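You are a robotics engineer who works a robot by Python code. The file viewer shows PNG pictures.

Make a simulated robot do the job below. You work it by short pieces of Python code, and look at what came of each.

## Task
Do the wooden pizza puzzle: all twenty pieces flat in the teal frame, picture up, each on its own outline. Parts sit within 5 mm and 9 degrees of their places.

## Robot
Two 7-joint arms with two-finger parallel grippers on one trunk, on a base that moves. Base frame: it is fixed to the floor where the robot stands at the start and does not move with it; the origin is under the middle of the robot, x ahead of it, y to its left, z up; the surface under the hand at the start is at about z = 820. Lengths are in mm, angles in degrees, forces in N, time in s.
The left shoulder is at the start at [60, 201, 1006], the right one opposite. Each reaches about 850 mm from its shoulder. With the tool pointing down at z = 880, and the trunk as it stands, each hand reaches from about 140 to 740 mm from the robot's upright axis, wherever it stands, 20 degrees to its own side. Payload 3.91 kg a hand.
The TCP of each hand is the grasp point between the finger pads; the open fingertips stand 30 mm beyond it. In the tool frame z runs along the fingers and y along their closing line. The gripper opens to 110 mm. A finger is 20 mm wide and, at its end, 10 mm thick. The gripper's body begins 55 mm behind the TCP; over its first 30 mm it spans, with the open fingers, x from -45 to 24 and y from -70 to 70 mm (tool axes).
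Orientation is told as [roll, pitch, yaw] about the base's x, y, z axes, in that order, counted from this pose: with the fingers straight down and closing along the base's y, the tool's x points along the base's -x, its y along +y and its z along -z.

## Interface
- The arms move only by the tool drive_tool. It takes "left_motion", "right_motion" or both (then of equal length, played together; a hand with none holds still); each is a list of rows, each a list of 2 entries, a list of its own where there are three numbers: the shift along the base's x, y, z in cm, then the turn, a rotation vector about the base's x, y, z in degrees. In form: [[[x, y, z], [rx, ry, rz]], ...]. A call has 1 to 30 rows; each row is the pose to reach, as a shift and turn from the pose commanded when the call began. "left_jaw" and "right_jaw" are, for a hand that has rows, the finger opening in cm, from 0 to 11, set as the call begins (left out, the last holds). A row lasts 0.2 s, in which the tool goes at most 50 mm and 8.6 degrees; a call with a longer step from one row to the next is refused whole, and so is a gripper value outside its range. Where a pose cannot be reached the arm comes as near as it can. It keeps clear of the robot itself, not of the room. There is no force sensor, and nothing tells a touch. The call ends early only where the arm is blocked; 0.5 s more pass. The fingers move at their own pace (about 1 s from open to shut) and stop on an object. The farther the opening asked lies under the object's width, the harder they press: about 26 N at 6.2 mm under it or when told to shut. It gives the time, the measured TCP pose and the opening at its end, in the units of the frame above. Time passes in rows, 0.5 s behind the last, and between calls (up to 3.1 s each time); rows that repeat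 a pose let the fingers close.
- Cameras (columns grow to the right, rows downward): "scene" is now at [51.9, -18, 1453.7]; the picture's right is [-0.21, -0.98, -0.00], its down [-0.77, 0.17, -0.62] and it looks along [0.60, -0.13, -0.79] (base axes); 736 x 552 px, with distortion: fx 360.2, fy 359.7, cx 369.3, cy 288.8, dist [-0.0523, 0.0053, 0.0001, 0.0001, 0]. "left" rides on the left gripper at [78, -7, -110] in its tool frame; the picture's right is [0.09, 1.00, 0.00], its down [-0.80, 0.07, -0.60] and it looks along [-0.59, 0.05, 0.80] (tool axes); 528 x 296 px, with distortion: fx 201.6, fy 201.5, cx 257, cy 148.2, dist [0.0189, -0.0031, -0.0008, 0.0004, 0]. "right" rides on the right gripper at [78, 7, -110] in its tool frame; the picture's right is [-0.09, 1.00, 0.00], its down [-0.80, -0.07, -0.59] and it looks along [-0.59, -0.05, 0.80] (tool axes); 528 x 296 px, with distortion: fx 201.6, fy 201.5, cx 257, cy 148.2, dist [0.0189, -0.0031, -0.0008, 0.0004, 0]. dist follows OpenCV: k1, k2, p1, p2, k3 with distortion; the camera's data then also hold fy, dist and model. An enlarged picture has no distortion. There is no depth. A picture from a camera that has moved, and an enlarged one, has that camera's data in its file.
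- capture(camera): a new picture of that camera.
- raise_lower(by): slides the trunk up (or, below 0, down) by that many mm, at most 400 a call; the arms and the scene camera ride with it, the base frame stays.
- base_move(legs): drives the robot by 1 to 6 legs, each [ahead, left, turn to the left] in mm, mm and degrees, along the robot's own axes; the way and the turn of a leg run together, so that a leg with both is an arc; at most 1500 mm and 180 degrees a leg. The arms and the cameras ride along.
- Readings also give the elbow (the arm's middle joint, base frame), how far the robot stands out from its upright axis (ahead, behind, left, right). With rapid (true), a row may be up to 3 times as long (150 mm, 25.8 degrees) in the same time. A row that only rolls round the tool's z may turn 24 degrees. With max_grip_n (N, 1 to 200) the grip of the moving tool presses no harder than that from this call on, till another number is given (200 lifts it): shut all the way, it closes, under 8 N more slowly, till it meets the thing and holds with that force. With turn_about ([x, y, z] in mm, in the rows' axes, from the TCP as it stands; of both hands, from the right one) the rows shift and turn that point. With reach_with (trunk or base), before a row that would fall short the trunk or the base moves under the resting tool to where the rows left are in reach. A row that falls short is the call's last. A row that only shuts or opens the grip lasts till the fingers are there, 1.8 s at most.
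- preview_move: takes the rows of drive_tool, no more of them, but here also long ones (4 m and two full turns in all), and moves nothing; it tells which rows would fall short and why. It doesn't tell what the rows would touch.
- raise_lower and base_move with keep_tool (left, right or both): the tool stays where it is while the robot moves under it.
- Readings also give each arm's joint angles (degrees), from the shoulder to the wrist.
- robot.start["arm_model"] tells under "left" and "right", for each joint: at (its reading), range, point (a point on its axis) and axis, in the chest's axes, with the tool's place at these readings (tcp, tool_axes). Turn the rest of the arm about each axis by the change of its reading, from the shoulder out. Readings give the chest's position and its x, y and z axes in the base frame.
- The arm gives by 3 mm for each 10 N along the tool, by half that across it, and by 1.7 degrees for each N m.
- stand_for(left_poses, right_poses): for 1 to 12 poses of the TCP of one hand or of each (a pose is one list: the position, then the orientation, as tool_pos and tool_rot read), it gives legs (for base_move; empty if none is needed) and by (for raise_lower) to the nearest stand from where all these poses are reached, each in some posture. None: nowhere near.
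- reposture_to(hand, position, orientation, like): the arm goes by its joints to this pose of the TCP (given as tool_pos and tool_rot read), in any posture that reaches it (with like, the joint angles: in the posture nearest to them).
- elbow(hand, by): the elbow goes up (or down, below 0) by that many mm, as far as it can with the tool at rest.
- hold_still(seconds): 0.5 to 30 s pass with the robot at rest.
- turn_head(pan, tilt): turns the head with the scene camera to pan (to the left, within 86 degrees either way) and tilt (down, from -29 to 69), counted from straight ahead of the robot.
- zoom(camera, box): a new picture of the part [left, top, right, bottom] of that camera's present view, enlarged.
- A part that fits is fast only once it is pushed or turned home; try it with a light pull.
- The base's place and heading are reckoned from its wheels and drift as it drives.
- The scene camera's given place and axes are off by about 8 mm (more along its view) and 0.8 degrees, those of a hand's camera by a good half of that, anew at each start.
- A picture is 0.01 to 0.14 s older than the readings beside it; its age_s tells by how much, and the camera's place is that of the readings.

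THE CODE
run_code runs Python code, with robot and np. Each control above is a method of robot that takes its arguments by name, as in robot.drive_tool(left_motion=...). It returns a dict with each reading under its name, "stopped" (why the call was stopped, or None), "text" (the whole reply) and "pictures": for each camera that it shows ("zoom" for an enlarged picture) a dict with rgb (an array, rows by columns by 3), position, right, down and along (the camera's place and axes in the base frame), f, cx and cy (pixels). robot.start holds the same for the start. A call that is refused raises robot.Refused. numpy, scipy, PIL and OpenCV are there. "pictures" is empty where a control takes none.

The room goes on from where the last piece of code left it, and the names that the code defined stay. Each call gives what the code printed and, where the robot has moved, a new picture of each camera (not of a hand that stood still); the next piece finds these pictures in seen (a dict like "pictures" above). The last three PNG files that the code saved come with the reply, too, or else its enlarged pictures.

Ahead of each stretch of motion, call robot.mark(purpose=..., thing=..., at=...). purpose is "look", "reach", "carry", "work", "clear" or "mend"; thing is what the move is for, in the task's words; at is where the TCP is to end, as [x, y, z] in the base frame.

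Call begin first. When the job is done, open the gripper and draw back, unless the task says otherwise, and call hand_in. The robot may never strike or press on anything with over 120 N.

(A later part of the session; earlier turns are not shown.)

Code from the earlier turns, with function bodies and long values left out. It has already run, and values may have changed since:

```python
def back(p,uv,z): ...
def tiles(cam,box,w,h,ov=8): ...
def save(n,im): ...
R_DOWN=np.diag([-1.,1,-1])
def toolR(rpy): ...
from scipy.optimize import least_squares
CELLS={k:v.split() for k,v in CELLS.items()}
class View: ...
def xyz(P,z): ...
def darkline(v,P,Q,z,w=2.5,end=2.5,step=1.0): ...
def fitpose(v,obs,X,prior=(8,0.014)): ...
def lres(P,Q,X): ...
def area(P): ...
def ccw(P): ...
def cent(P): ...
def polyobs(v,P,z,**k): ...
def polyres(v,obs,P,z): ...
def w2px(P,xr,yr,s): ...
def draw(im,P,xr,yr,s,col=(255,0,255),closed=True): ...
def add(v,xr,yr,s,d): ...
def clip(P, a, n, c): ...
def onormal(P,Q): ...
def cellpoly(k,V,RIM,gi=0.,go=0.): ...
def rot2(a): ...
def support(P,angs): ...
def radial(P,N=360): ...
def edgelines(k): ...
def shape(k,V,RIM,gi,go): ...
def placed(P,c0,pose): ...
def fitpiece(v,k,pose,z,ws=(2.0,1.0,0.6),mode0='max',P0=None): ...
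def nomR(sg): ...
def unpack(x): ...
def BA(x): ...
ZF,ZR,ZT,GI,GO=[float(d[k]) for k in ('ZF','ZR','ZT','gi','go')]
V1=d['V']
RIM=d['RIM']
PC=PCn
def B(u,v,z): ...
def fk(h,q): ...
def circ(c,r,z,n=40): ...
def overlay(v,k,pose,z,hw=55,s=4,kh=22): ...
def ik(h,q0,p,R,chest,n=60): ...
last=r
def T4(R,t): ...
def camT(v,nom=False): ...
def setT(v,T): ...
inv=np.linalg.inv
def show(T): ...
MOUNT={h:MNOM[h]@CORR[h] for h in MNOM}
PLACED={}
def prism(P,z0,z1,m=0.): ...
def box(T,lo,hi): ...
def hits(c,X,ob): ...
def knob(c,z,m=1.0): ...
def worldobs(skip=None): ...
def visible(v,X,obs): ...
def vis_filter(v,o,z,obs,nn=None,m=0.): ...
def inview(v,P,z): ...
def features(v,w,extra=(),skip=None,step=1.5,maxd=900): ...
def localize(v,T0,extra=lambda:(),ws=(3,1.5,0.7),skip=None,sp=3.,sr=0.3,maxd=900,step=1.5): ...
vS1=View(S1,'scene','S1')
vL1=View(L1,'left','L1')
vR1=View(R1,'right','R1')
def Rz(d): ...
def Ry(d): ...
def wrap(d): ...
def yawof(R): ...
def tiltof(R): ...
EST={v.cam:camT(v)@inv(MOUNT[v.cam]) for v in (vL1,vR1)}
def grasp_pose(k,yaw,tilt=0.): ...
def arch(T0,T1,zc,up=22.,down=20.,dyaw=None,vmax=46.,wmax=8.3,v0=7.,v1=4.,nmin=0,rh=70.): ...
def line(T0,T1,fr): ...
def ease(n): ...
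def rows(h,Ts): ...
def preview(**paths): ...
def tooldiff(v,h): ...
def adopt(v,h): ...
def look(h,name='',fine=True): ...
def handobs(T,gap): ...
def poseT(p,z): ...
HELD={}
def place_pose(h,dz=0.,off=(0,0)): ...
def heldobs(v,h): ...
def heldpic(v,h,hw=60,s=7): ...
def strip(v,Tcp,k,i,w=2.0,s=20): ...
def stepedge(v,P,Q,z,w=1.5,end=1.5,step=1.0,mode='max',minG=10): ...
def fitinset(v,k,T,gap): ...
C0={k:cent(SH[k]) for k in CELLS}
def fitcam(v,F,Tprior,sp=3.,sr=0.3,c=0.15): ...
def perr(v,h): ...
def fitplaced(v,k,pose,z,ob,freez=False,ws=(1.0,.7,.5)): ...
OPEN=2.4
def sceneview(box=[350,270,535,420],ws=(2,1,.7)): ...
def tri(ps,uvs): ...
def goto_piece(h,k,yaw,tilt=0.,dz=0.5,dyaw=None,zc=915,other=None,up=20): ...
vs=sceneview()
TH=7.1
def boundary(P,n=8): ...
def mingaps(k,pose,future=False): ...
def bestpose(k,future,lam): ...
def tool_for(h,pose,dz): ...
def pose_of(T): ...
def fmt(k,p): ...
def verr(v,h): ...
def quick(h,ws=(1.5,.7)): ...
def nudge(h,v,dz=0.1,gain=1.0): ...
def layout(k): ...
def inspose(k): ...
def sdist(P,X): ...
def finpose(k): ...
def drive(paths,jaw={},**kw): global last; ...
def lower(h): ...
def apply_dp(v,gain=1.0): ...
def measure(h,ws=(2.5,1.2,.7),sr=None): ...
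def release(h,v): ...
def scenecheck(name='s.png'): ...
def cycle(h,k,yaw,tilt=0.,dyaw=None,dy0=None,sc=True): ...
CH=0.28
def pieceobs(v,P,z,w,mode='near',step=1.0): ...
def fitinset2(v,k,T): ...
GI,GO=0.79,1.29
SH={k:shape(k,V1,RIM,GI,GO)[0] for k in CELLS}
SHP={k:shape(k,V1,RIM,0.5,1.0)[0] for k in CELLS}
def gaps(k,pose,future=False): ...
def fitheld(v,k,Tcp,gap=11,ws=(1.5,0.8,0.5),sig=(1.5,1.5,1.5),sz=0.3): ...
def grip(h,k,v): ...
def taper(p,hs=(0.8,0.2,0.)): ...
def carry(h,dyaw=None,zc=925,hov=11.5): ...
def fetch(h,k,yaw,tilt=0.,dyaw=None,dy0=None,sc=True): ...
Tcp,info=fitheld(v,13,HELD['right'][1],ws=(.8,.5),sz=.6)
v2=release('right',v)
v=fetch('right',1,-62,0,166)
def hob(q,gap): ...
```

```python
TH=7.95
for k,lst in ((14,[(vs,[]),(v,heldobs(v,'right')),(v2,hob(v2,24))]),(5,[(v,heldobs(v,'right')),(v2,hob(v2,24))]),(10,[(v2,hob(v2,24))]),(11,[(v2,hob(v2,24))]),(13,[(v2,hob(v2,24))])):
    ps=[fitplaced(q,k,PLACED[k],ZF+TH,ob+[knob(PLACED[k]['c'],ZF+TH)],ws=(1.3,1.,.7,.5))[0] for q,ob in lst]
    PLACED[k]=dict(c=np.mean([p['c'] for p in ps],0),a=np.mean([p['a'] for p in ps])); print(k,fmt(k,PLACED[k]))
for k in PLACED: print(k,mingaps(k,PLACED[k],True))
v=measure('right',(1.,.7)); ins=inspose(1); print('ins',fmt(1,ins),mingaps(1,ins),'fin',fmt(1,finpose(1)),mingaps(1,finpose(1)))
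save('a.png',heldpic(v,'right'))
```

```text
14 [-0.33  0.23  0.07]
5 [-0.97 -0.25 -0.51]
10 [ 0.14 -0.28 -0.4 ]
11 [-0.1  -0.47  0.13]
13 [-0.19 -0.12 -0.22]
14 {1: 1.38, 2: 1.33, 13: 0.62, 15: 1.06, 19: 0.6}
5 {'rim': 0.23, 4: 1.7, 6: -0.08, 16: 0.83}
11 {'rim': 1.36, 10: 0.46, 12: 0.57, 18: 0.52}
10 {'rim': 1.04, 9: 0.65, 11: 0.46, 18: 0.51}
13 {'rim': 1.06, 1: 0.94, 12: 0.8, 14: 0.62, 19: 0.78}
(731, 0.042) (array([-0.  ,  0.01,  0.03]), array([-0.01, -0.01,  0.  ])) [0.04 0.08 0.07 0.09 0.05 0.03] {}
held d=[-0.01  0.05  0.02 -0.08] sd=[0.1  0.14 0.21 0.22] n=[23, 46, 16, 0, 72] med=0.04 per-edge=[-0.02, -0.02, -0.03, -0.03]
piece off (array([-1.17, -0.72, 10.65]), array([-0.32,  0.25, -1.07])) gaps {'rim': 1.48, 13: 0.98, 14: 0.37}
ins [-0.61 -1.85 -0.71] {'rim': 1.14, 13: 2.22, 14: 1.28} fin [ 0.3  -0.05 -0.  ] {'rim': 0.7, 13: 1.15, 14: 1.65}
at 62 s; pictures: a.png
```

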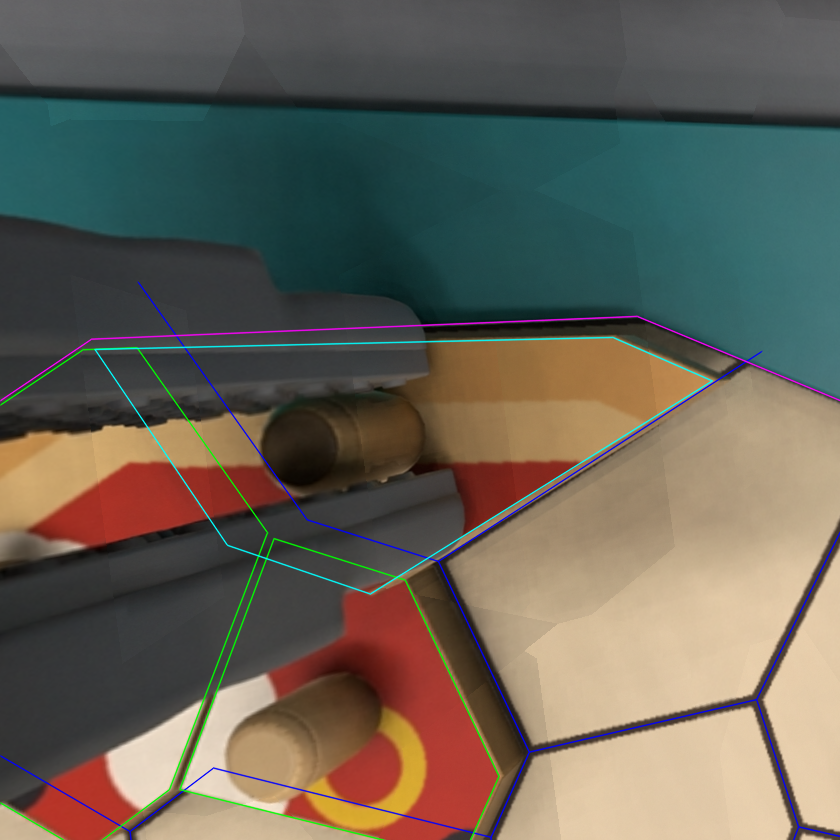

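```python
def lower(h,zf=0.35):
    k,Tcp=HELD[h]; ins=inspose(k); fin=finpose(k); print('ins',fmt(k,ins),mingaps(k,ins),'fin',fmt(k,fin),mingaps(k,fin))
    mix=lambda u:dict(c=ins['c']*(1-u)+fin['c']*u,a=ins['a']*(1-u)+fin['a']*u)
    tight=min(mingaps(k,ins).values(),default=9)<1.7
    seq=([(0,10.),(0,8.8),(0,5.5)] if tight else [(0,9.3),(0,5.)])+[(.35,2.2),(.85,1.1),(1,.7),(1,zf)]
    drive({h:[tool_for(h,mix(u),z) for u,z in seq]})
    v=measure(h,(2.5,1.2,.7)); v.fin=fin; print('max corner off',verr(v,h)); save('b.png',heldpic(v,h)); return v
v=lower('right')
```

```text
ins [-0.61 -1.85 -0.71] {'rim': 1.14, 13: 2.22, 14: 1.28} fin [ 0.3  -0.05 -0.  ] {'rim': 0.7, 13: 1.15, 14: 1.65}
>> right t 63.7 rows 7 stop None read-est [ 2.2 -2.6  0.4] yaw 104.0 w 10.9 q [10, 35, 13, 95, -34, 55, -83] el [ 354. -413. 1255.]
(630, 0.039) (array([ 0.18, -0.07,  0.32]), array([ 0.07, -0.21, -0.07])) [0.04 0.07 0.07 0.09 0.05 0.04] {}
held d=[-0.02 -0.    0.39  0.14] sd=[0.1  0.14 0.21 0.23] n=[23, 45, 23, 0, 72] med=0.05 per-edge=[0.05, -0.02, 0.11, 0.01]
piece off (array([ 0.58, -0.09,  0.8 ]), array([ 0.07, -0.21,  0.32])) gaps {'rim': 0.22, 13: 1.17, 14: 1.86}
max corner off 0.52
at 64 s; pictures: scene, right, b.png
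```

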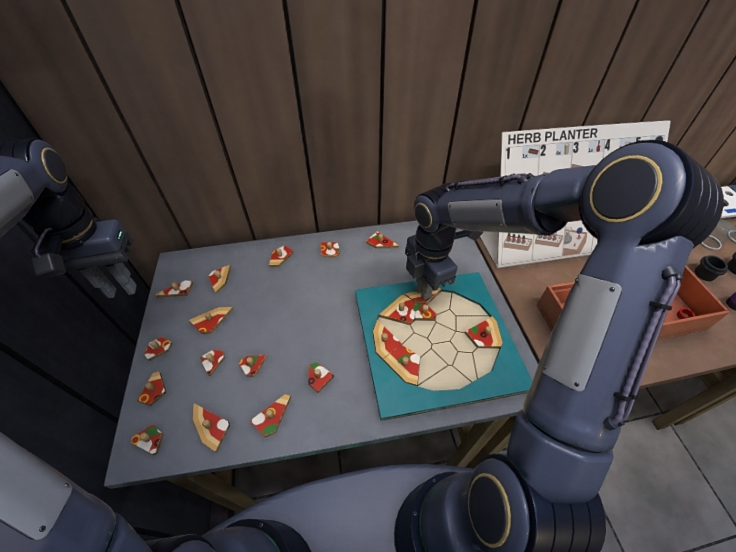

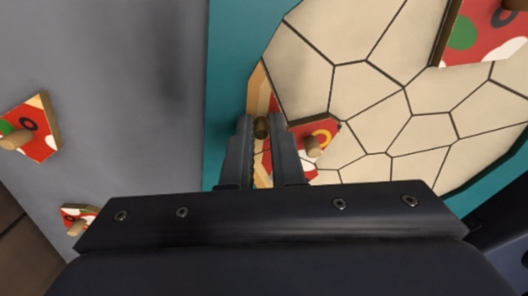

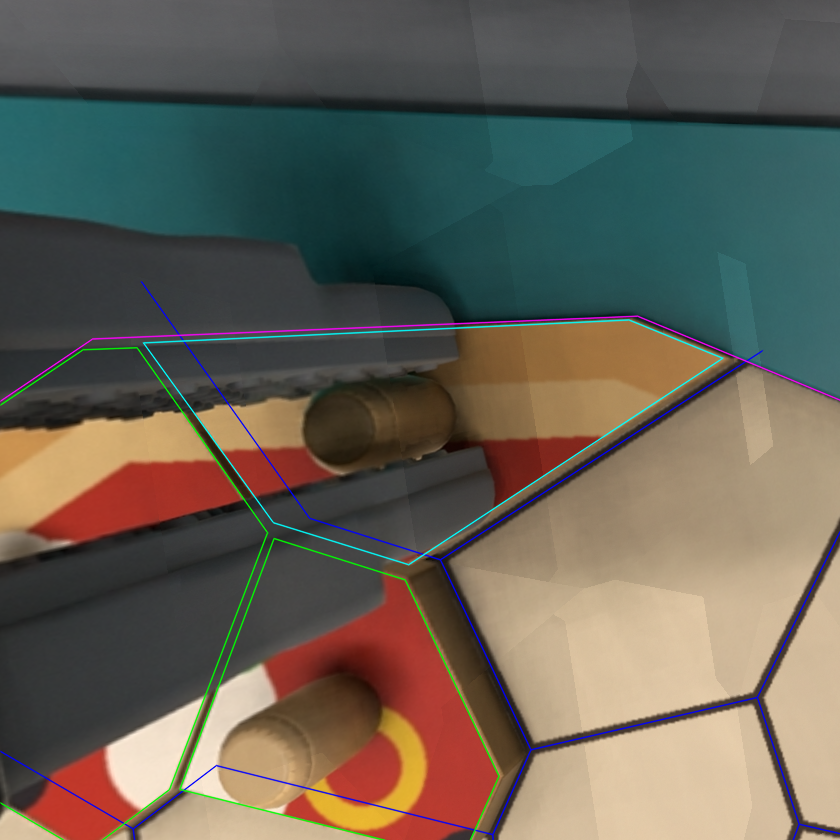

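```python
def cycle(h,k,yaw,tilt=0.,dyaw=None,dy0=None,sc=False):
    v=fetch(h,k,yaw,tilt,dyaw,dy0,sc); assert np.abs(perr(v,h)[0][:2]).max()<7 and np.median(np.abs(v.e))<0.1
    return lower(h)
v2=release('right',v)
v=cycle('right',12,35,0,88)
```

```text
>> right t 64.5 rows 1 stop None read-est [ 1.9 -2.2  0.5] yaw 104.0 w 24.1 q [10, 35, 13, 95, -34, 55, -83] el [ 354. -413. 1255.]
(633, 0.039) (array([-0.03,  0.28,  0.39]), array([ 0.  ,  0.05, -0.01])) {}
d=[ 0.13  0.05 -0.46 -0.  ] sd=[0.08 0.09 0.2  0.  ] n=[23, 52, 48, 5, 73] med=0.08 | free z d=[-0.15  0.3   0.22 -0.75] sd=[0.1  0.18 0.22 0.37] n=[23
PLACED 1 [ 0.72 -0.03 -0.14] {'rim': 0.19, 2: 1.48, 13: 1.59, 14: 2.01}
>> right t 67.8 rows 14 stop None read-est [ 3.3 -1.9 -1.6] yaw 35.2 w 24.1 q [-47, 48, 7, 105, -24, 46, 37] el [ 334. -195. 1281.]
(218, 0.044) (array([ 1.58,  0.41, -1.9 ]), array([-0.14, -0.12,  0.07])) [0.37 0.4  0.34 0.41 0.53 0.29]
held d=[ 0.06 -0.04  0.21  0.06] sd=[0.08 0.1  0.2  0.16] n=[15, 20, 38, 36, 116, 0] med=0.03 per-edge=[0.01, -0.05, 0.02, -0.35, 0.01]
knob mid in tool [ 1.6  0.6 22. ] tips over piece [1.1 1.1]
>> right t 68.7 rows 1 stop None read-est [ 1.4 -2.2  0.7] yaw 35.0 w 11.2 q [-47, 48, 7, 105, -24, 46, 37] el [ 329. -196. 1282.]
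(146, 0.044) (array([-0.19, -0.07,  0.14]), array([-0.02, -0.  ,  0.03]))
held d=[0.62 0.26 0.13 0.24] sd=[0.08 0.11 0.18 0.21] n=[15, 17, 74, 34, 126, 0] med=0.03 per-edge=[0.02, -0.01, 0.01, -0.28, 0.0]
>> right t 72.3 rows 17 stop None read-est [ 0.7 -2.4  0.2] yaw 122.7 w 11.2 q [4, 30, 19, 110, -38, 52, -84] el [ 332. -401. 1274.]
(663, 0.048) (array([-0.62, -0.46,  0.41]), array([-0.09,  0.05, -0.19])) [0.07 0.11 0.07 0.1  0.08 0.06] {}
held d=[-0.03 -0.02 -0.11  0.07] sd=[0.08 0.1  0.19 0.18] n=[15, 17, 72, 33, 123, 0] med=0.06 per-edge=[0.03, -0.15, 0.02, -0.29, -0.04]
piece off (array([-3.58, -3.32, 11.97]), array([-0.09,  0.05, -0.17])) gaps {10: 3.47, 11: 1.79, 13: 2.18}
ins [-2.89 -2.79  0.13] {11: 1.79, 13: 1.75}
ins [-2.84 -2.77  0.13] {11: 1.8, 13: 1.71} fin [0.05 0.07 0.02] {'rim': 0.91, 11: 0.55, 13: 0.69}
>> right t 73.6 rows 6 stop None read-est [ 3.3 -1.6  0.3] yaw 123.1 w 11.2 q [4, 32, 18, 110, -39, 51, -83] el [ 339. -399. 1267.]
(563, 0.044) (array([ 0.03, -0.22,  0.51]), array([-0.06,  0.16,  0.29])) [0.06 0.11 0.07 0.12 0.08 0.07] {}
held d=[ 0.01  0.   -0.02  0.01] sd=[0.08 0.1  0.17 0.18] n=[15, 17, 78, 33, 125, 0] med=0.04 per-edge=[0.02, -0.03, 0.02, -0.28, -0.04]
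piece off (array([ 0.01, -0.18,  0.88]), array([-0.06,  0.16,  0.29])) gaps {'rim': 1.06, 11: 0.69, 13: 0.4}
max corner off 0.43
at 74 s; pictures: scene, right, a.png, b.png
```

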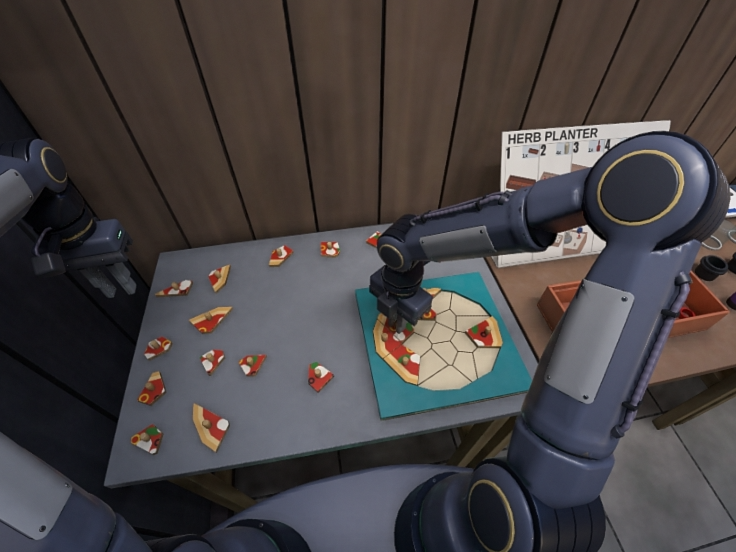

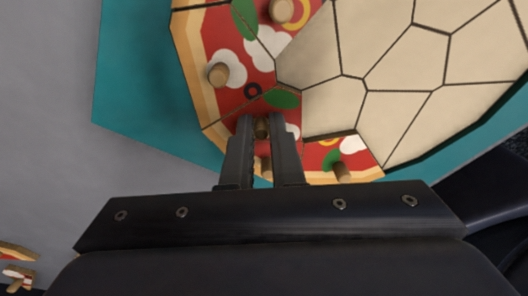

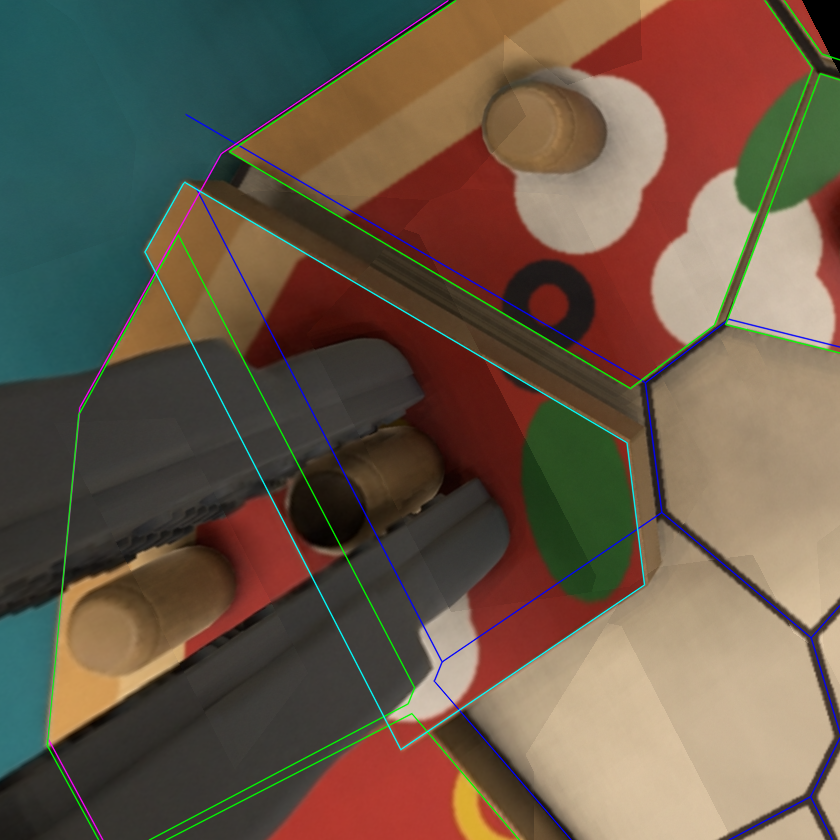

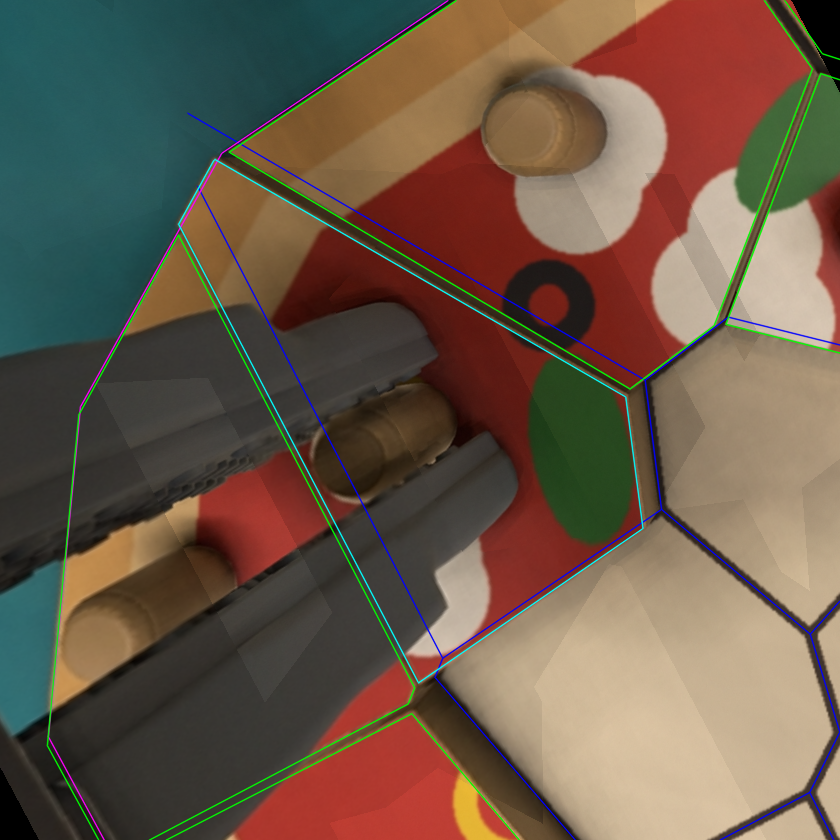

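```python
def goto_piece(h,k,yaw,tilt=0.,dz=1.1,dyaw=None,zc=915,other=None,up=20,extra=None):
    G=grasp_pose(k,yaw,tilt); G[2,3]+=dz
    p=arch(EST[h],G,zc,up=up,down=24,dyaw=dyaw,v1=2.); paths={h:p}
    if extra: paths.update(extra(len(p)))
    t=preview(**paths); assert t.startswith('every row'),t
    robot.mark(purpose='reach',thing=f'pizza piece {k}',at=G[:3,3].round().tolist())
    drive(paths)
    v=look(h); print(localize(v,EST[h]@MOUNT[h],lambda:handobs(camT(v)@inv(MOUNT[h]),OPEN*10),ws=(4,2.5,1.2,.7),maxd=380),tooldiff(v,h),np.sqrt(np.diag(v.cov)).round(2))
    adopt(v,h); apply_dp(v)
    Tcp,info=fitheld(v,k,inv(camT(v))@poseT(PC[k],ZT),OPEN*10,ws=(.8,.6)); print(info); v.Tcp=Tcp
    kn=MOUNT[h]@Tcp@[0,0,9,1]; tips=[(EST[h]@[sx*10,0,30,1])[2]-ZT for sx in (-1,1)]
    print('knob mid in tool',kn[:3].round(1),'tips over piece',np.round(tips,1))
    return v
def fetch(h,k,yaw,tilt=0.,dyaw=None,dy0=None,sc=True,v=None):
    v=v or goto_piece(h,k,yaw,tilt,dyaw=dy0)
    kn=MOUNT[h]@v.Tcp@[0,0,9,1]; assert abs(kn[0])<4.5 and abs(kn[1])<4.5 and 21<kn[2]<28.5,kn
    if sc: apply_dp(scenecheck(),.5)
    grip(h,k,v); v=carry(h,dyaw); save('a.png',heldpic(v,h)); return v
v2=release('right',v)
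v=cycle('right',9,15,7,-103)
```

```text
>> right t 74.5 rows 1 stop None read-est [ 2.9 -1.5 -0.4] yaw 123.1 w 24.1 q [4, 32, 18, 110, -39, 51, -83] el [ 339. -399. 1267.]
(607, 0.044) (array([-0.29, -0.11, -0.16]), array([0.  , 0.03, 0.  ])) {}
d=[-0.1   0.31  0.19 -0.  ] sd=[0.05 0.07 0.14 0.  ] n=[15, 22, 38, 30, 117, 0] med=0.05 | free z d=[-0.04  0.06  0.01 -0.17] sd=[0.08 0.11 0.13 0.24] n=[15
PLACED 12 [-0.09  0.13  0.49] {'rim': 0.77, 11: 0.23, 13: 0.59, 18: 0.82, 19: 0.98}
>> right t 78.5 rows 17 stop None read-est [ 2.5 -3.3 -0.1] yaw 14.9 w 24.1 q [-4, 64, -2, 43, -18, 68, -7] el [ 466. -325. 1152.]
(154, 0.051) (array([-0.12, -1.32, -0.84]), array([-0.35,  0.01,  0.06])) [0.46 0.41 0.5  0.34 0.66 0.39]
held d=[-0.04 -0.01  0.   -0.05] sd=[0.09 0.17 0.17 0.23] n=[76, 7, 20, 107] med=0.05 per-edge=[-0.05, 0.05, -0.02, 0.02]
knob mid in tool [-0.3  1.3 25. ] tips over piece [5.2 2.8]
>> right t 79.7 rows 1 stop None read-est [ 2.9 -1.6  1.1] yaw 15.0 w 10.8 q [-3, 64, -2, 42, -18, 68, -7] el [ 468. -322. 1150.]
(47, 0.064) (array([0.07, 0.17, 0.97]), array([ 0.07, -0.06, -0.02]))
held d=[-1.05 -0.26  0.35  0.36] sd=[0.09 0.23 0.15 0.3 ] n=[71, 13, 57, 107] med=0.06 per-edge=[0.12, 0.04, -0.0, 0.04]
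>> right t 83.5 rows 19 stop None read-est [ 2.7 -0.2 -0.1] yaw -87.9 w 10.6 q [-41, 20, -33, 128, -24, 42, 116] el [ 252. -327. 1329.]
(872, 0.059) (array([-0.01,  1.  ,  0.86]), array([-0.11, -0.  , -0.31])) [0.1  0.1  0.09 0.1  0.07 0.09] {}
held d=[0.01 0.03 0.08 0.13] sd=[0.07 0.16 0.15 0.2 ] n=[71, 29, 57, 91] med=0.08 per-edge=[0.05, 0.04, -0.03, 0.11]
piece off (array([-0.71, -0.9 , 12.5 ]), array([-0.11, -0.  , -0.27])) gaps {10: 1.82}
ins [-0.69 -1.87 -0.05] {10: 2.66}
ins [-0.7  -1.85 -0.04] {10: 2.64} fin [-0.38  0.03 -0.01] {10: 0.77}
>> right t 85.3 rows 6 stop None read-est [ 1.9 -0.6 -0.2] yaw -87.5 w 10.6 q [-40, 22, -33, 129, -24, 38, 116] el [ 258. -318. 1326.]
(784, 0.051) (array([-0.1 , -0.14, -0.63]), array([0.1 , 0.05, 0.1 ])) [0.11 0.11 0.09 0.12 0.08 0.11] {}
held d=[ 0.    0.04 -0.06  0.06] sd=[0.08 0.16 0.17 0.21] n=[71, 29, 57, 101] med=0.08 per-edge=[0.03, 0.04, -0.03, 0.09]
piece off (array([-0.5 , -0.01, -0.23]), array([0.09, 0.05, 0.03])) gaps {10: 0.93}
max corner off 0.15
at 85 s; pictures: scene, right, a.png, b.png
```

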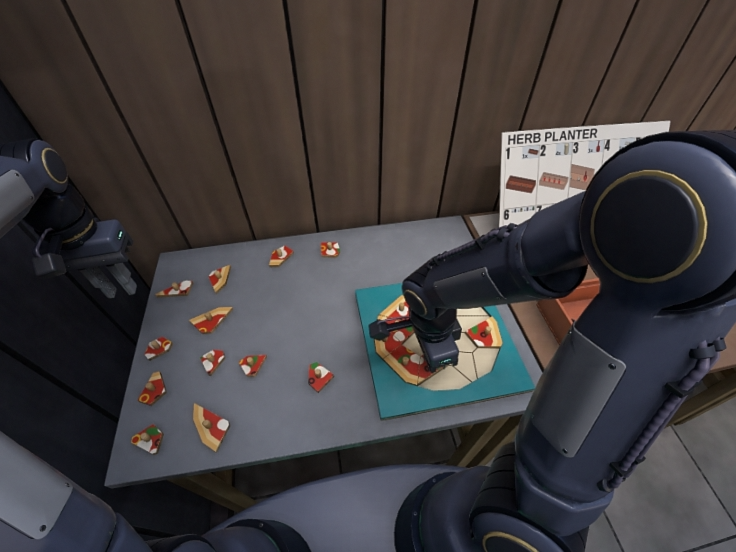

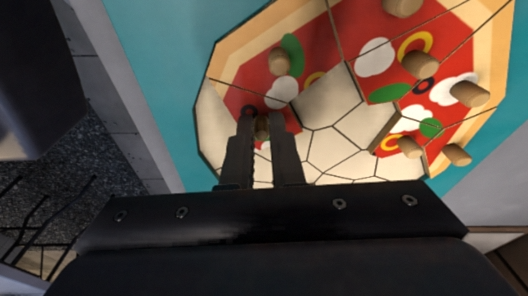

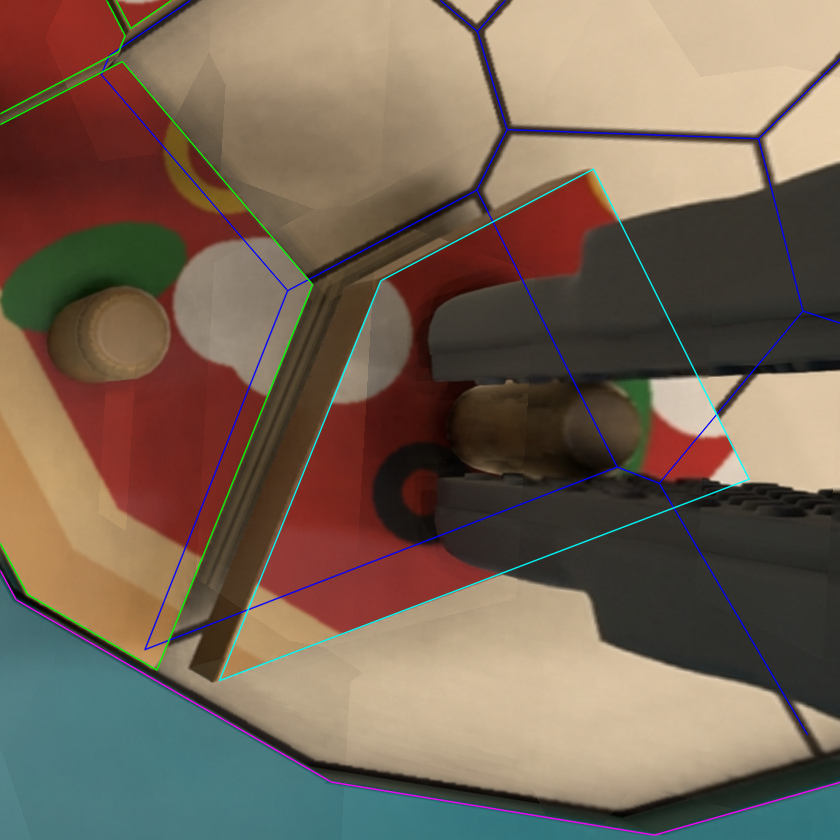

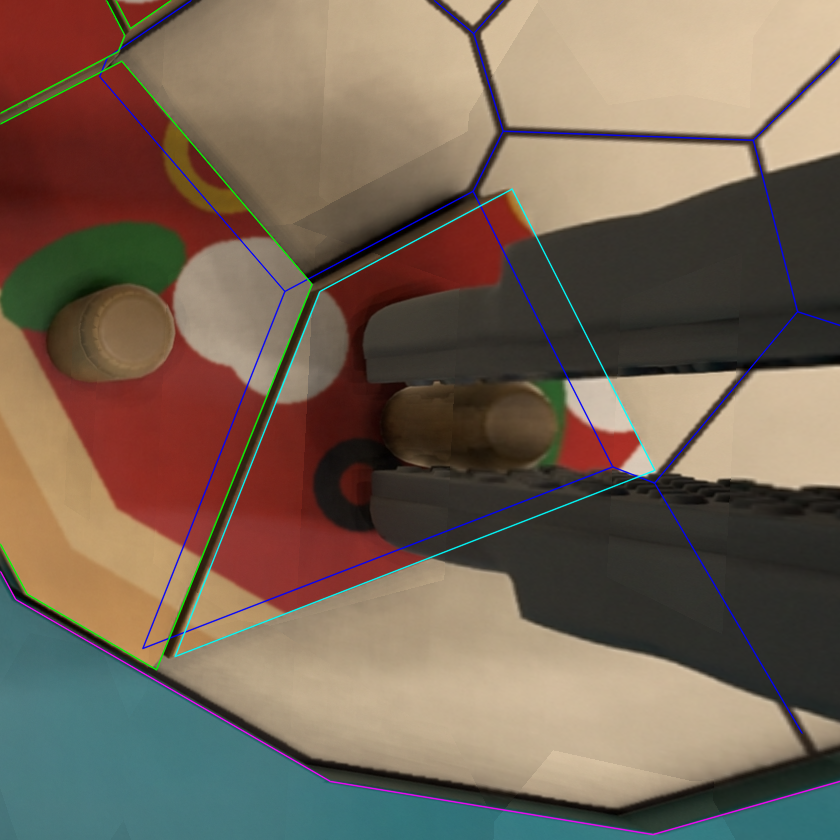

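```python
v2=release('right',v)
v=fetch('right',18,-10,10,47,sc=False)
```

```text
>> right t 86.5 rows 1 stop None read-est [ 2.3 -0.9  0.8] yaw -87.5 w 23.7 q [-40, 22, -33, 129, -24, 39, 116] el [ 258. -318. 1326.]
(779, 0.051) (array([ 0.3 , -0.52,  0.33]), array([0.  , 0.06, 0.03])) {}
d=[-0.41  0.23 -0.52 -0.  ] sd=[0.08 0.08 0.18 0.  ] n=[80, 42, 9, 75] med=0.12 | free z d=[-0.01 -0.46  0.04 -0.64] sd=[0.07 0.18 0.14 0.23] n=[78
PLACED 9 [-0.91  0.22 -0.49] {'rim': 3.39, 8: -0.02, 10: 0.75, 17: 1.41, 18: 1.67}
>> right t 89.9 rows 15 stop None read-est [ 1.1 -0.  -1.6] yaw -10.2 w 23.7 q [-17, 70, -5, 41, -20, 66, 32] el [ 466. -240. 1149.]
(152, 0.056) (array([-1.12,  0.2 , -1.53]), array([ 0.25,  0.01, -0.14])) [0.34 0.46 0.41 0.4  0.49 0.45]
held d=[ 0.01 -0.01  0.13  0.04] sd=[0.15 0.09 0.35 0.19] n=[18, 57, 14, 21, 0, 22, 0] med=0.04 per-edge=[-0.11, 0.01, 0.01, -0.02, 0.03]
knob mid in tool [-1.1 -0.1 24.9] tips over piece [5.5 2.1]
>> right t 91.0 rows 1 stop None read-est [ 3.1 -0.8  1.3] yaw -10.2 w 10.8 q [-17, 70, -5, 41, -20, 66, 32] el [ 466. -239. 1144.]
(107, 0.064) (array([0.3 , 0.46, 0.37]), array([0.02, 0.  , 0.02]))
held d=[-0.35  0.58 -0.   -0.  ] sd=[0.17 0.1  0.41 0.29] n=[43, 57, 14, 25, 17, 0, 0] med=0.03 per-edge=[0.01, -0.03, 0.03, -0.0, -0.04]
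>> right t 94.4 rows 15 stop None read-est [ 4.1 -1.8 -0.3] yaw 36.8 w 10.8 q [-1, 17, 2, 125, -27, 34, -13] el [ 260. -399. 1312.]
(1030, 0.054) (array([ 1.26, -0.75,  0.25]), array([ 0.07, -0.  ,  0.28])) [0.05 0.08 0.06 0.07 0.07 0.05] {20: array([ 0.04,  0.34, -0.07])}
held d=[-0.03 -0.03  0.03  0.02] sd=[0.12 0.08 0.32 0.21] n=[44, 57, 14, 24, 11, 0, 0] med=0.03 per-edge=[0.03, -0.02, 0.04, -0.0, 0.0]
piece off (array([ 2.39, -3.52, 11.77]), array([ 0.07, -0.  ,  0.4 ])) gaps {9: 2.11, 11: 3.04, 12: 0.96}
ins [ 1.18 -2.8   0.08] {9: 1.46, 10: 3.35, 11: 2.72, 12: 1.44}
at 94 s; pictures: scene, right, a.png
```

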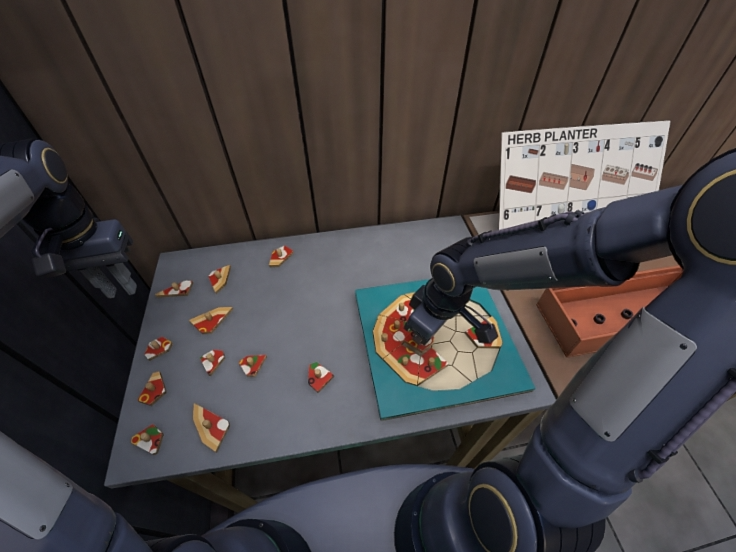

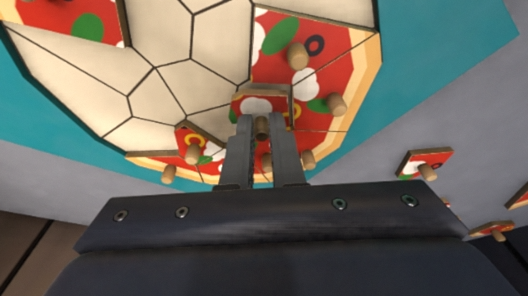

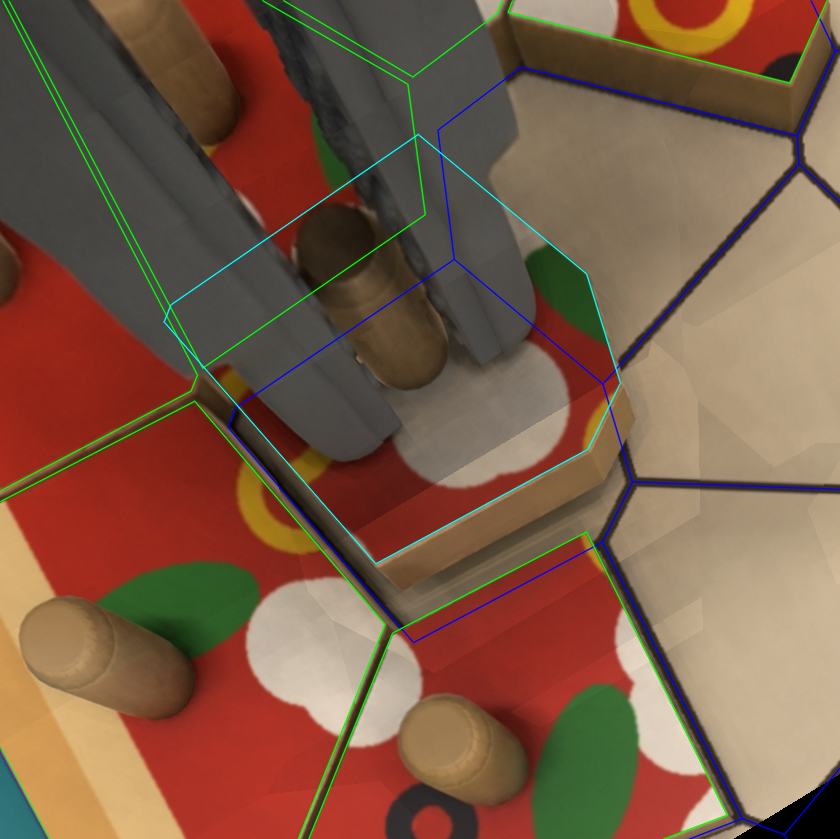

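```python
v=lower('right')
```

```text
ins [ 1.15 -2.84  0.08] {9: 1.42, 10: 3.36, 11: 2.77, 12: 1.49} fin [-0.1  -0.05 -0.02] {9: 1.63, 10: 0.47, 11: 0.63, 12: 0.9}
>> right t 96.0 rows 7 stop None read-est [ 2.1 -1.1  1.2] yaw 36.3 w 10.8 q [-2, 18, 2, 126, -29, 32, -10] el [ 267. -396. 1309.]
(925, 0.054) (array([-0.5 ,  1.11,  0.6 ]), array([ 0.03,  0.05, -0.08])) [0.05 0.08 0.07 0.07 0.08 0.05] {10: array([-0.27,  0.43, -0.03])}
held d=[ 0.01  0.02 -0.01 -0.03] sd=[0.13 0.08 0.32 0.21] n=[44, 57, 14, 25, 11, 0, 0] med=0.03 per-edge=[-0.01, -0.03, 0.04, -0.0, -0.03]
piece off (array([-0.61,  1.09,  0.92]), array([ 0.03,  0.05, -0.11])) gaps {9: 1.76, 10: -0.35, 11: -0.29, 12: 0.65}
max corner off 1.29
at 96 s; pictures: scene, right, b.png
```

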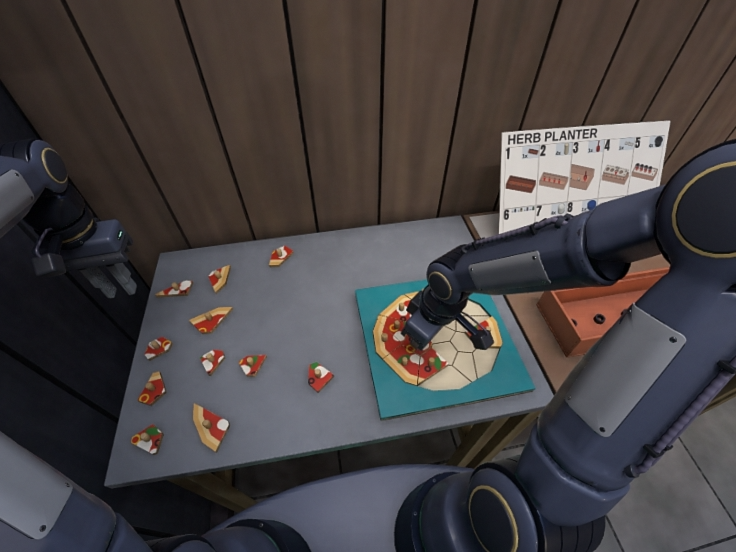

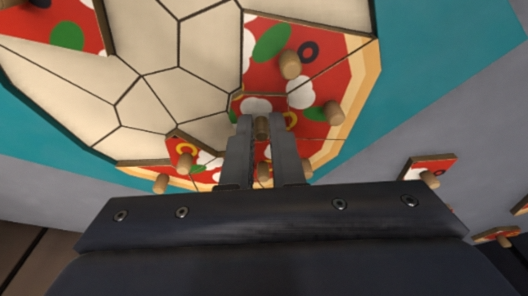

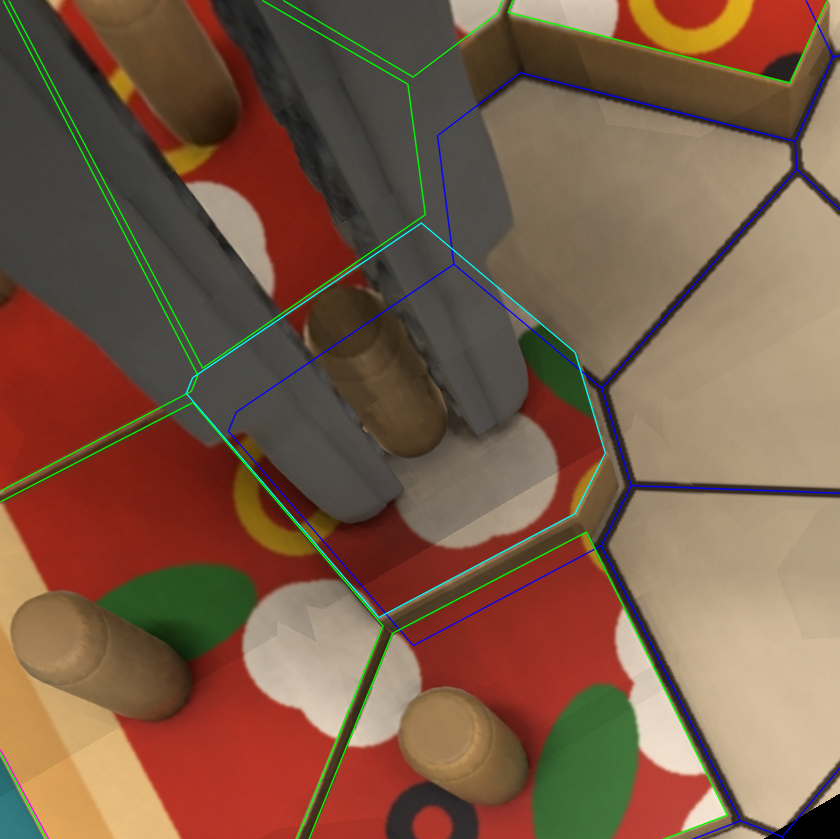

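```python
v2=release('right',v)
v=fetch('right',2,-8,21,167,sc=False)
```

```text
>> right t 96.8 rows 1 stop None read-est [ 2.6 -1.8  1.1] yaw 36.3 w 23.9 q [-2, 18, 2, 126, -29, 32, -11] el [ 267. -396. 1309.]
(911, 0.052) (array([-0.03,  0.38,  0.49]), array([0.02, 0.05, 0.01])) {10: array([-0.23,  0.42, -0.02])}
d=[-0.4   0.14  0.05 -0.  ] sd=[0.07 0.09 0.35 0.  ] n=[28, 57, 14, 25, 0, 21, 0] med=0.04 | free z d=[ 0.21  0.1  -0.07 -0.36] sd=[0.19 0.13 0.35 0.31] n=[28
PLACED 18 [-1.01  1.23 -0.06] {9: 1.46, 10: -0.51, 11: -0.16, 12: 0.89, 17: 1.64, 19: 2.54, 20: 2.46}
>> right t 100.2 rows 15 stop None read-est [ 3.1 -2.  -2.4] yaw -8.0 w 23.9 q [-29, 78, -8, 36, -25, 60, 44] el [ 452. -161. 1130.]
(101, 0.031) (array([ 0.77, -1.67, -2.65]), array([-0.14,  0.06, -0.04])) [0.35 0.58 0.47 0.47 0.61 0.55]
held d=[-0.03  0.05 -0.14 -0.09] sd=[0.16 0.1  0.26 0.17] n=[40, 60, 12, 2, 45] med=0.02 per-edge=[0.01, -0.03, -0.0, -0.02]
knob mid in tool [ 1.3  1.5 24.8] tips over piece [8.1 1. ]
>> right t 101.3 rows 1 stop None read-est [ 2.1 -0.1  1.7] yaw -8.0 w 10.6 q [-29, 78, -8, 35, -25, 60, 44] el [ 452. -161. 1130.]
(47, 0.028) (array([0.19, 0.49, 0.6 ]), array([ 0.06, -0.02, -0.01]))
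held d=[ 0.31  0.91  0.15 -0.19] sd=[0.34 0.12 0.25 0.44] n=[40, 102, 0, 0, 78] med=0.06 per-edge=[0.03, -0.06, -0.04]
>> right t 107.4 rows 26 stop None read-est [ 1.4 -1.2  1. ] yaw 158.8 w 10.6 q [31, 46, 39, 80, -37, 86, -141] el [ 369. -487. 1184.]
(992, 0.075) (array([-1.42,  0.22,  1.58]), array([-0.02,  0.02, -0.25])) [0.06 0.11 0.08 0.06 0.06 0.07] {1: array([ 0.01, -0.03,  0.27])}
held d=[ 0.07 -0.13 -0.19 -0.08] sd=[0.18 0.1  0.23 0.24] n=[40, 102, 0, 0, 79] med=0.07 per-edge=[0.03, -0.03, 0.0]
piece off (array([-3.46, -1.85, 13.  ]), array([-0.02,  0.02, -0.45])) gaps {'rim': 3.29, 14: 1.46}
ins [-2.1  -1.96 -0.02] {'rim': 2.19, 14: 2.23}
at 107 s; pictures: scene, right, a.png
```

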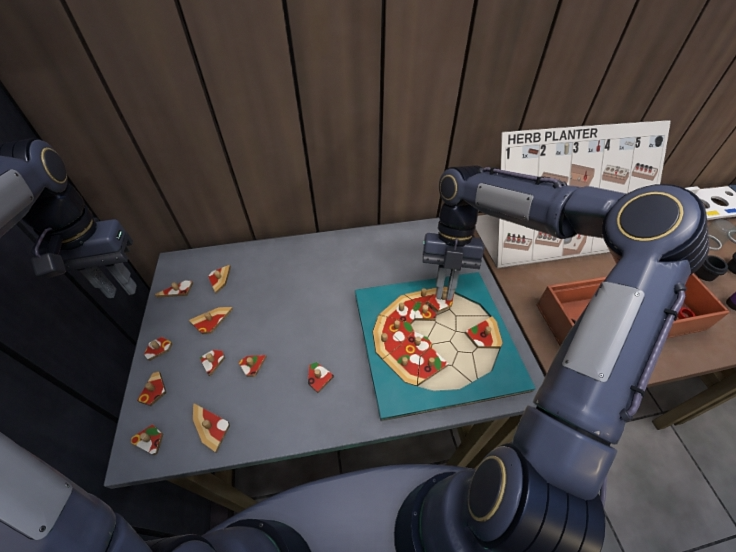

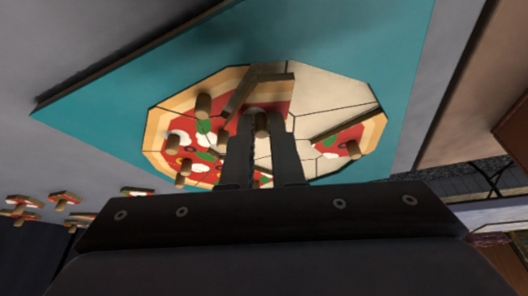

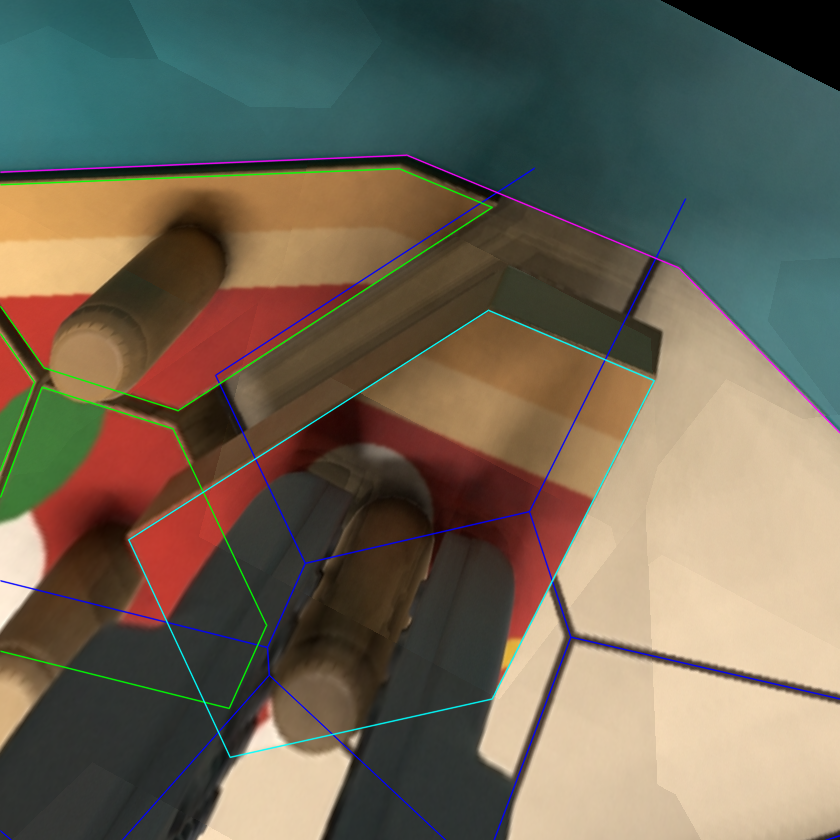

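```python
v=lower('right')
```

```text
ins [-2.11 -1.95 -0.03] {'rim': 2.2, 14: 2.23} fin [ 0.22 -0.12 -0.01] {'rim': 0.75, 1: 1.37, 14: 1.58}
>> right t 108.8 rows 6 stop None read-est [ 3.6 -0.2 -1.3] yaw 159.4 w 10.6 q [31, 48, 38, 80, -38, 85, -141] el [ 376. -486. 1175.]
(784, 0.078) (array([ 0.4 ,  1.08, -0.4 ]), array([0.  , 0.08, 0.05])) [0.06 0.13 0.07 0.07 0.05 0.09] {}
held d=[-0.    0.08 -0.07 -0.02] sd=[0.19 0.1  0.23 0.24] n=[40, 102, 0, 0, 80] med=0.08 per-edge=[0.02, -0.1, -0.03]
piece off (array([ 0.58,  1.03, -0.06]), array([ 0.  ,  0.08, -0.03])) gaps {'rim': 0.86, 1: 0.39, 14: 0.69}
max corner off 1.22
at 109 s; pictures: scene, right, b.png
```

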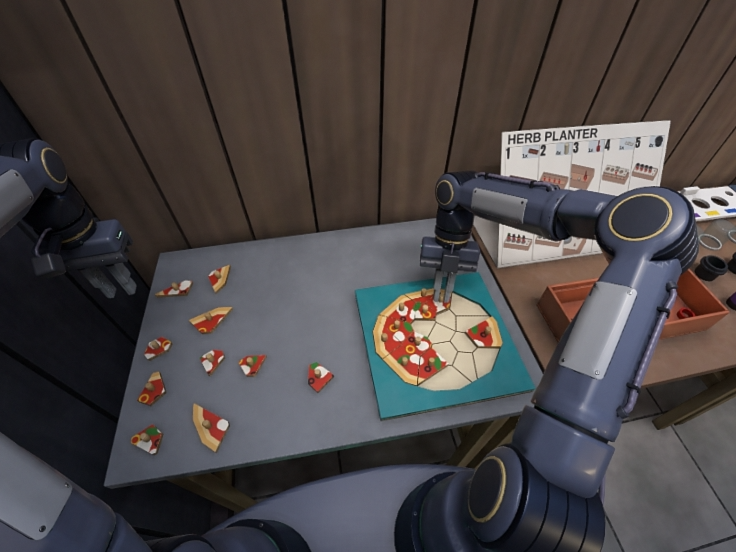

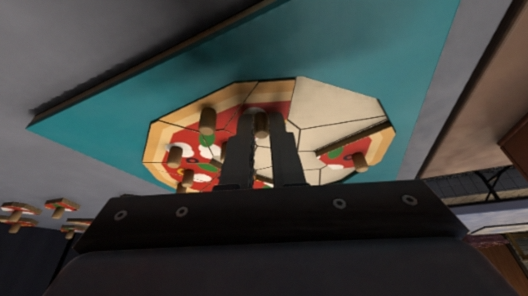

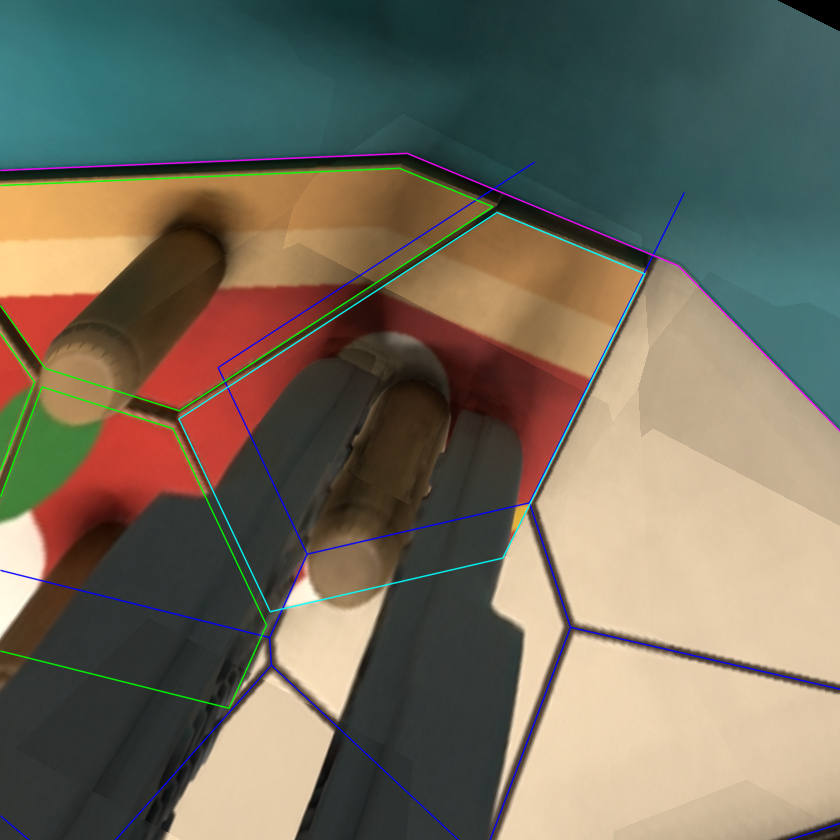

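```python
v2=release('right',v)
q=View(tiles('left',[10,0,400,190],176,99,6),'left'); print(localize(q,EST['left']@MOUNT['left'],lambda:handobs(camT(q)@inv(MOUNT['left']),24),ws=(4,2.5,1.2,.7),maxd=500),tooldiff(q,'left')); adopt(q,'left')
PARK=T4(Rz(75)@Ry(-21)@R_DOWN,[400,-660,1050.])
pr=arch(EST['right'],PARK,1050,up=24,down=0.01,rh=170)
G=grasp_pose(3,5,8); G[2,3]+=1.5
pl=arch(EST['left'],G,0,up=0,down=24,v1=2.,nmin=len(pr)); pr=arch(EST['right'],PARK,1050,up=24,down=0.01,rh=170,nmin=len(pl))
print(len(pr),len(pl),preview(right=pr,left=pl)); print(np.array([np.r_[T[:3,3],yawof(T[:3,:3]),(T@[110,0,-110,1])[:3]] for T in pr]).round())
```

```text
>> right t 109.6 rows 1 stop None read-est [ 3.2 -1.2 -0.7] yaw 159.4 w 23.9 q [31, 48, 38, 80, -38, 85, -141] el [ 376. -486. 1175.]
(794, 0.069) (array([-0.02,  0.01,  0.24]), array([ 0.  ,  0.08, -0.02])) {}
d=[-0.25  0.11 -0.18 -0.  ] sd=[0.08 0.1  0.27 0.  ] n=[40, 63, 8, 13, 49] med=0.09 | free z d=[-0.46  0.08 -0.03 -0.51] sd=[0.23 0.12 0.26 0.25] n=[40
PLACED 2 [ 0.33  1.14 -0.21] {'rim': 1.13, 1: 0.43, 3: 2.05, 14: 0.4, 15: 1.55}
(454, 0.11) (array([-1.6 ,  0.66,  1.3 ]), array([ 0.02, -0.17, -0.08]))
15 15 every row is in reach
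[[ 578. -354.  884.  159.  711. -405.  947.]
 [ 578. -355.  908.  157.  709. -409.  971.]
 [ 574. -361.  942.  152.  699. -429. 1005.]
 [ 564. -379.  981.  144.  678. -463. 1044.]
 [ 550. -403. 1010.  136.  651. -502. 1073.]
 [ 533. -431. 1031.  128.  620. -544. 1094.]
 [ 515. -462. 1044.  119.  585. -585. 1107.]
 [ 497. -494. 1050.  111.  548. -626. 1113.]
 [ 478. -527. 1050.  103.  510. -665. 1113.]
 [ 458. -561. 1050.   95.  470. -702. 1113.]
 [ 439. -594. 1050.   88.  433. -736. 1113.]
 [ 423. -620. 1050.   82.  404. -761. 1113.]
 [ 412. -640. 1050.   78.  383. -779. 1113.]
 [ 404. -653. 1050.   76.  370. -791. 1113.]
 [ 400. -660. 1050.   75.  363. -797. 1113.]]
at 110 s; pictures: scene, right, 1241_zoom.png, 1242_zoom.png, 1243_zoom.png
```

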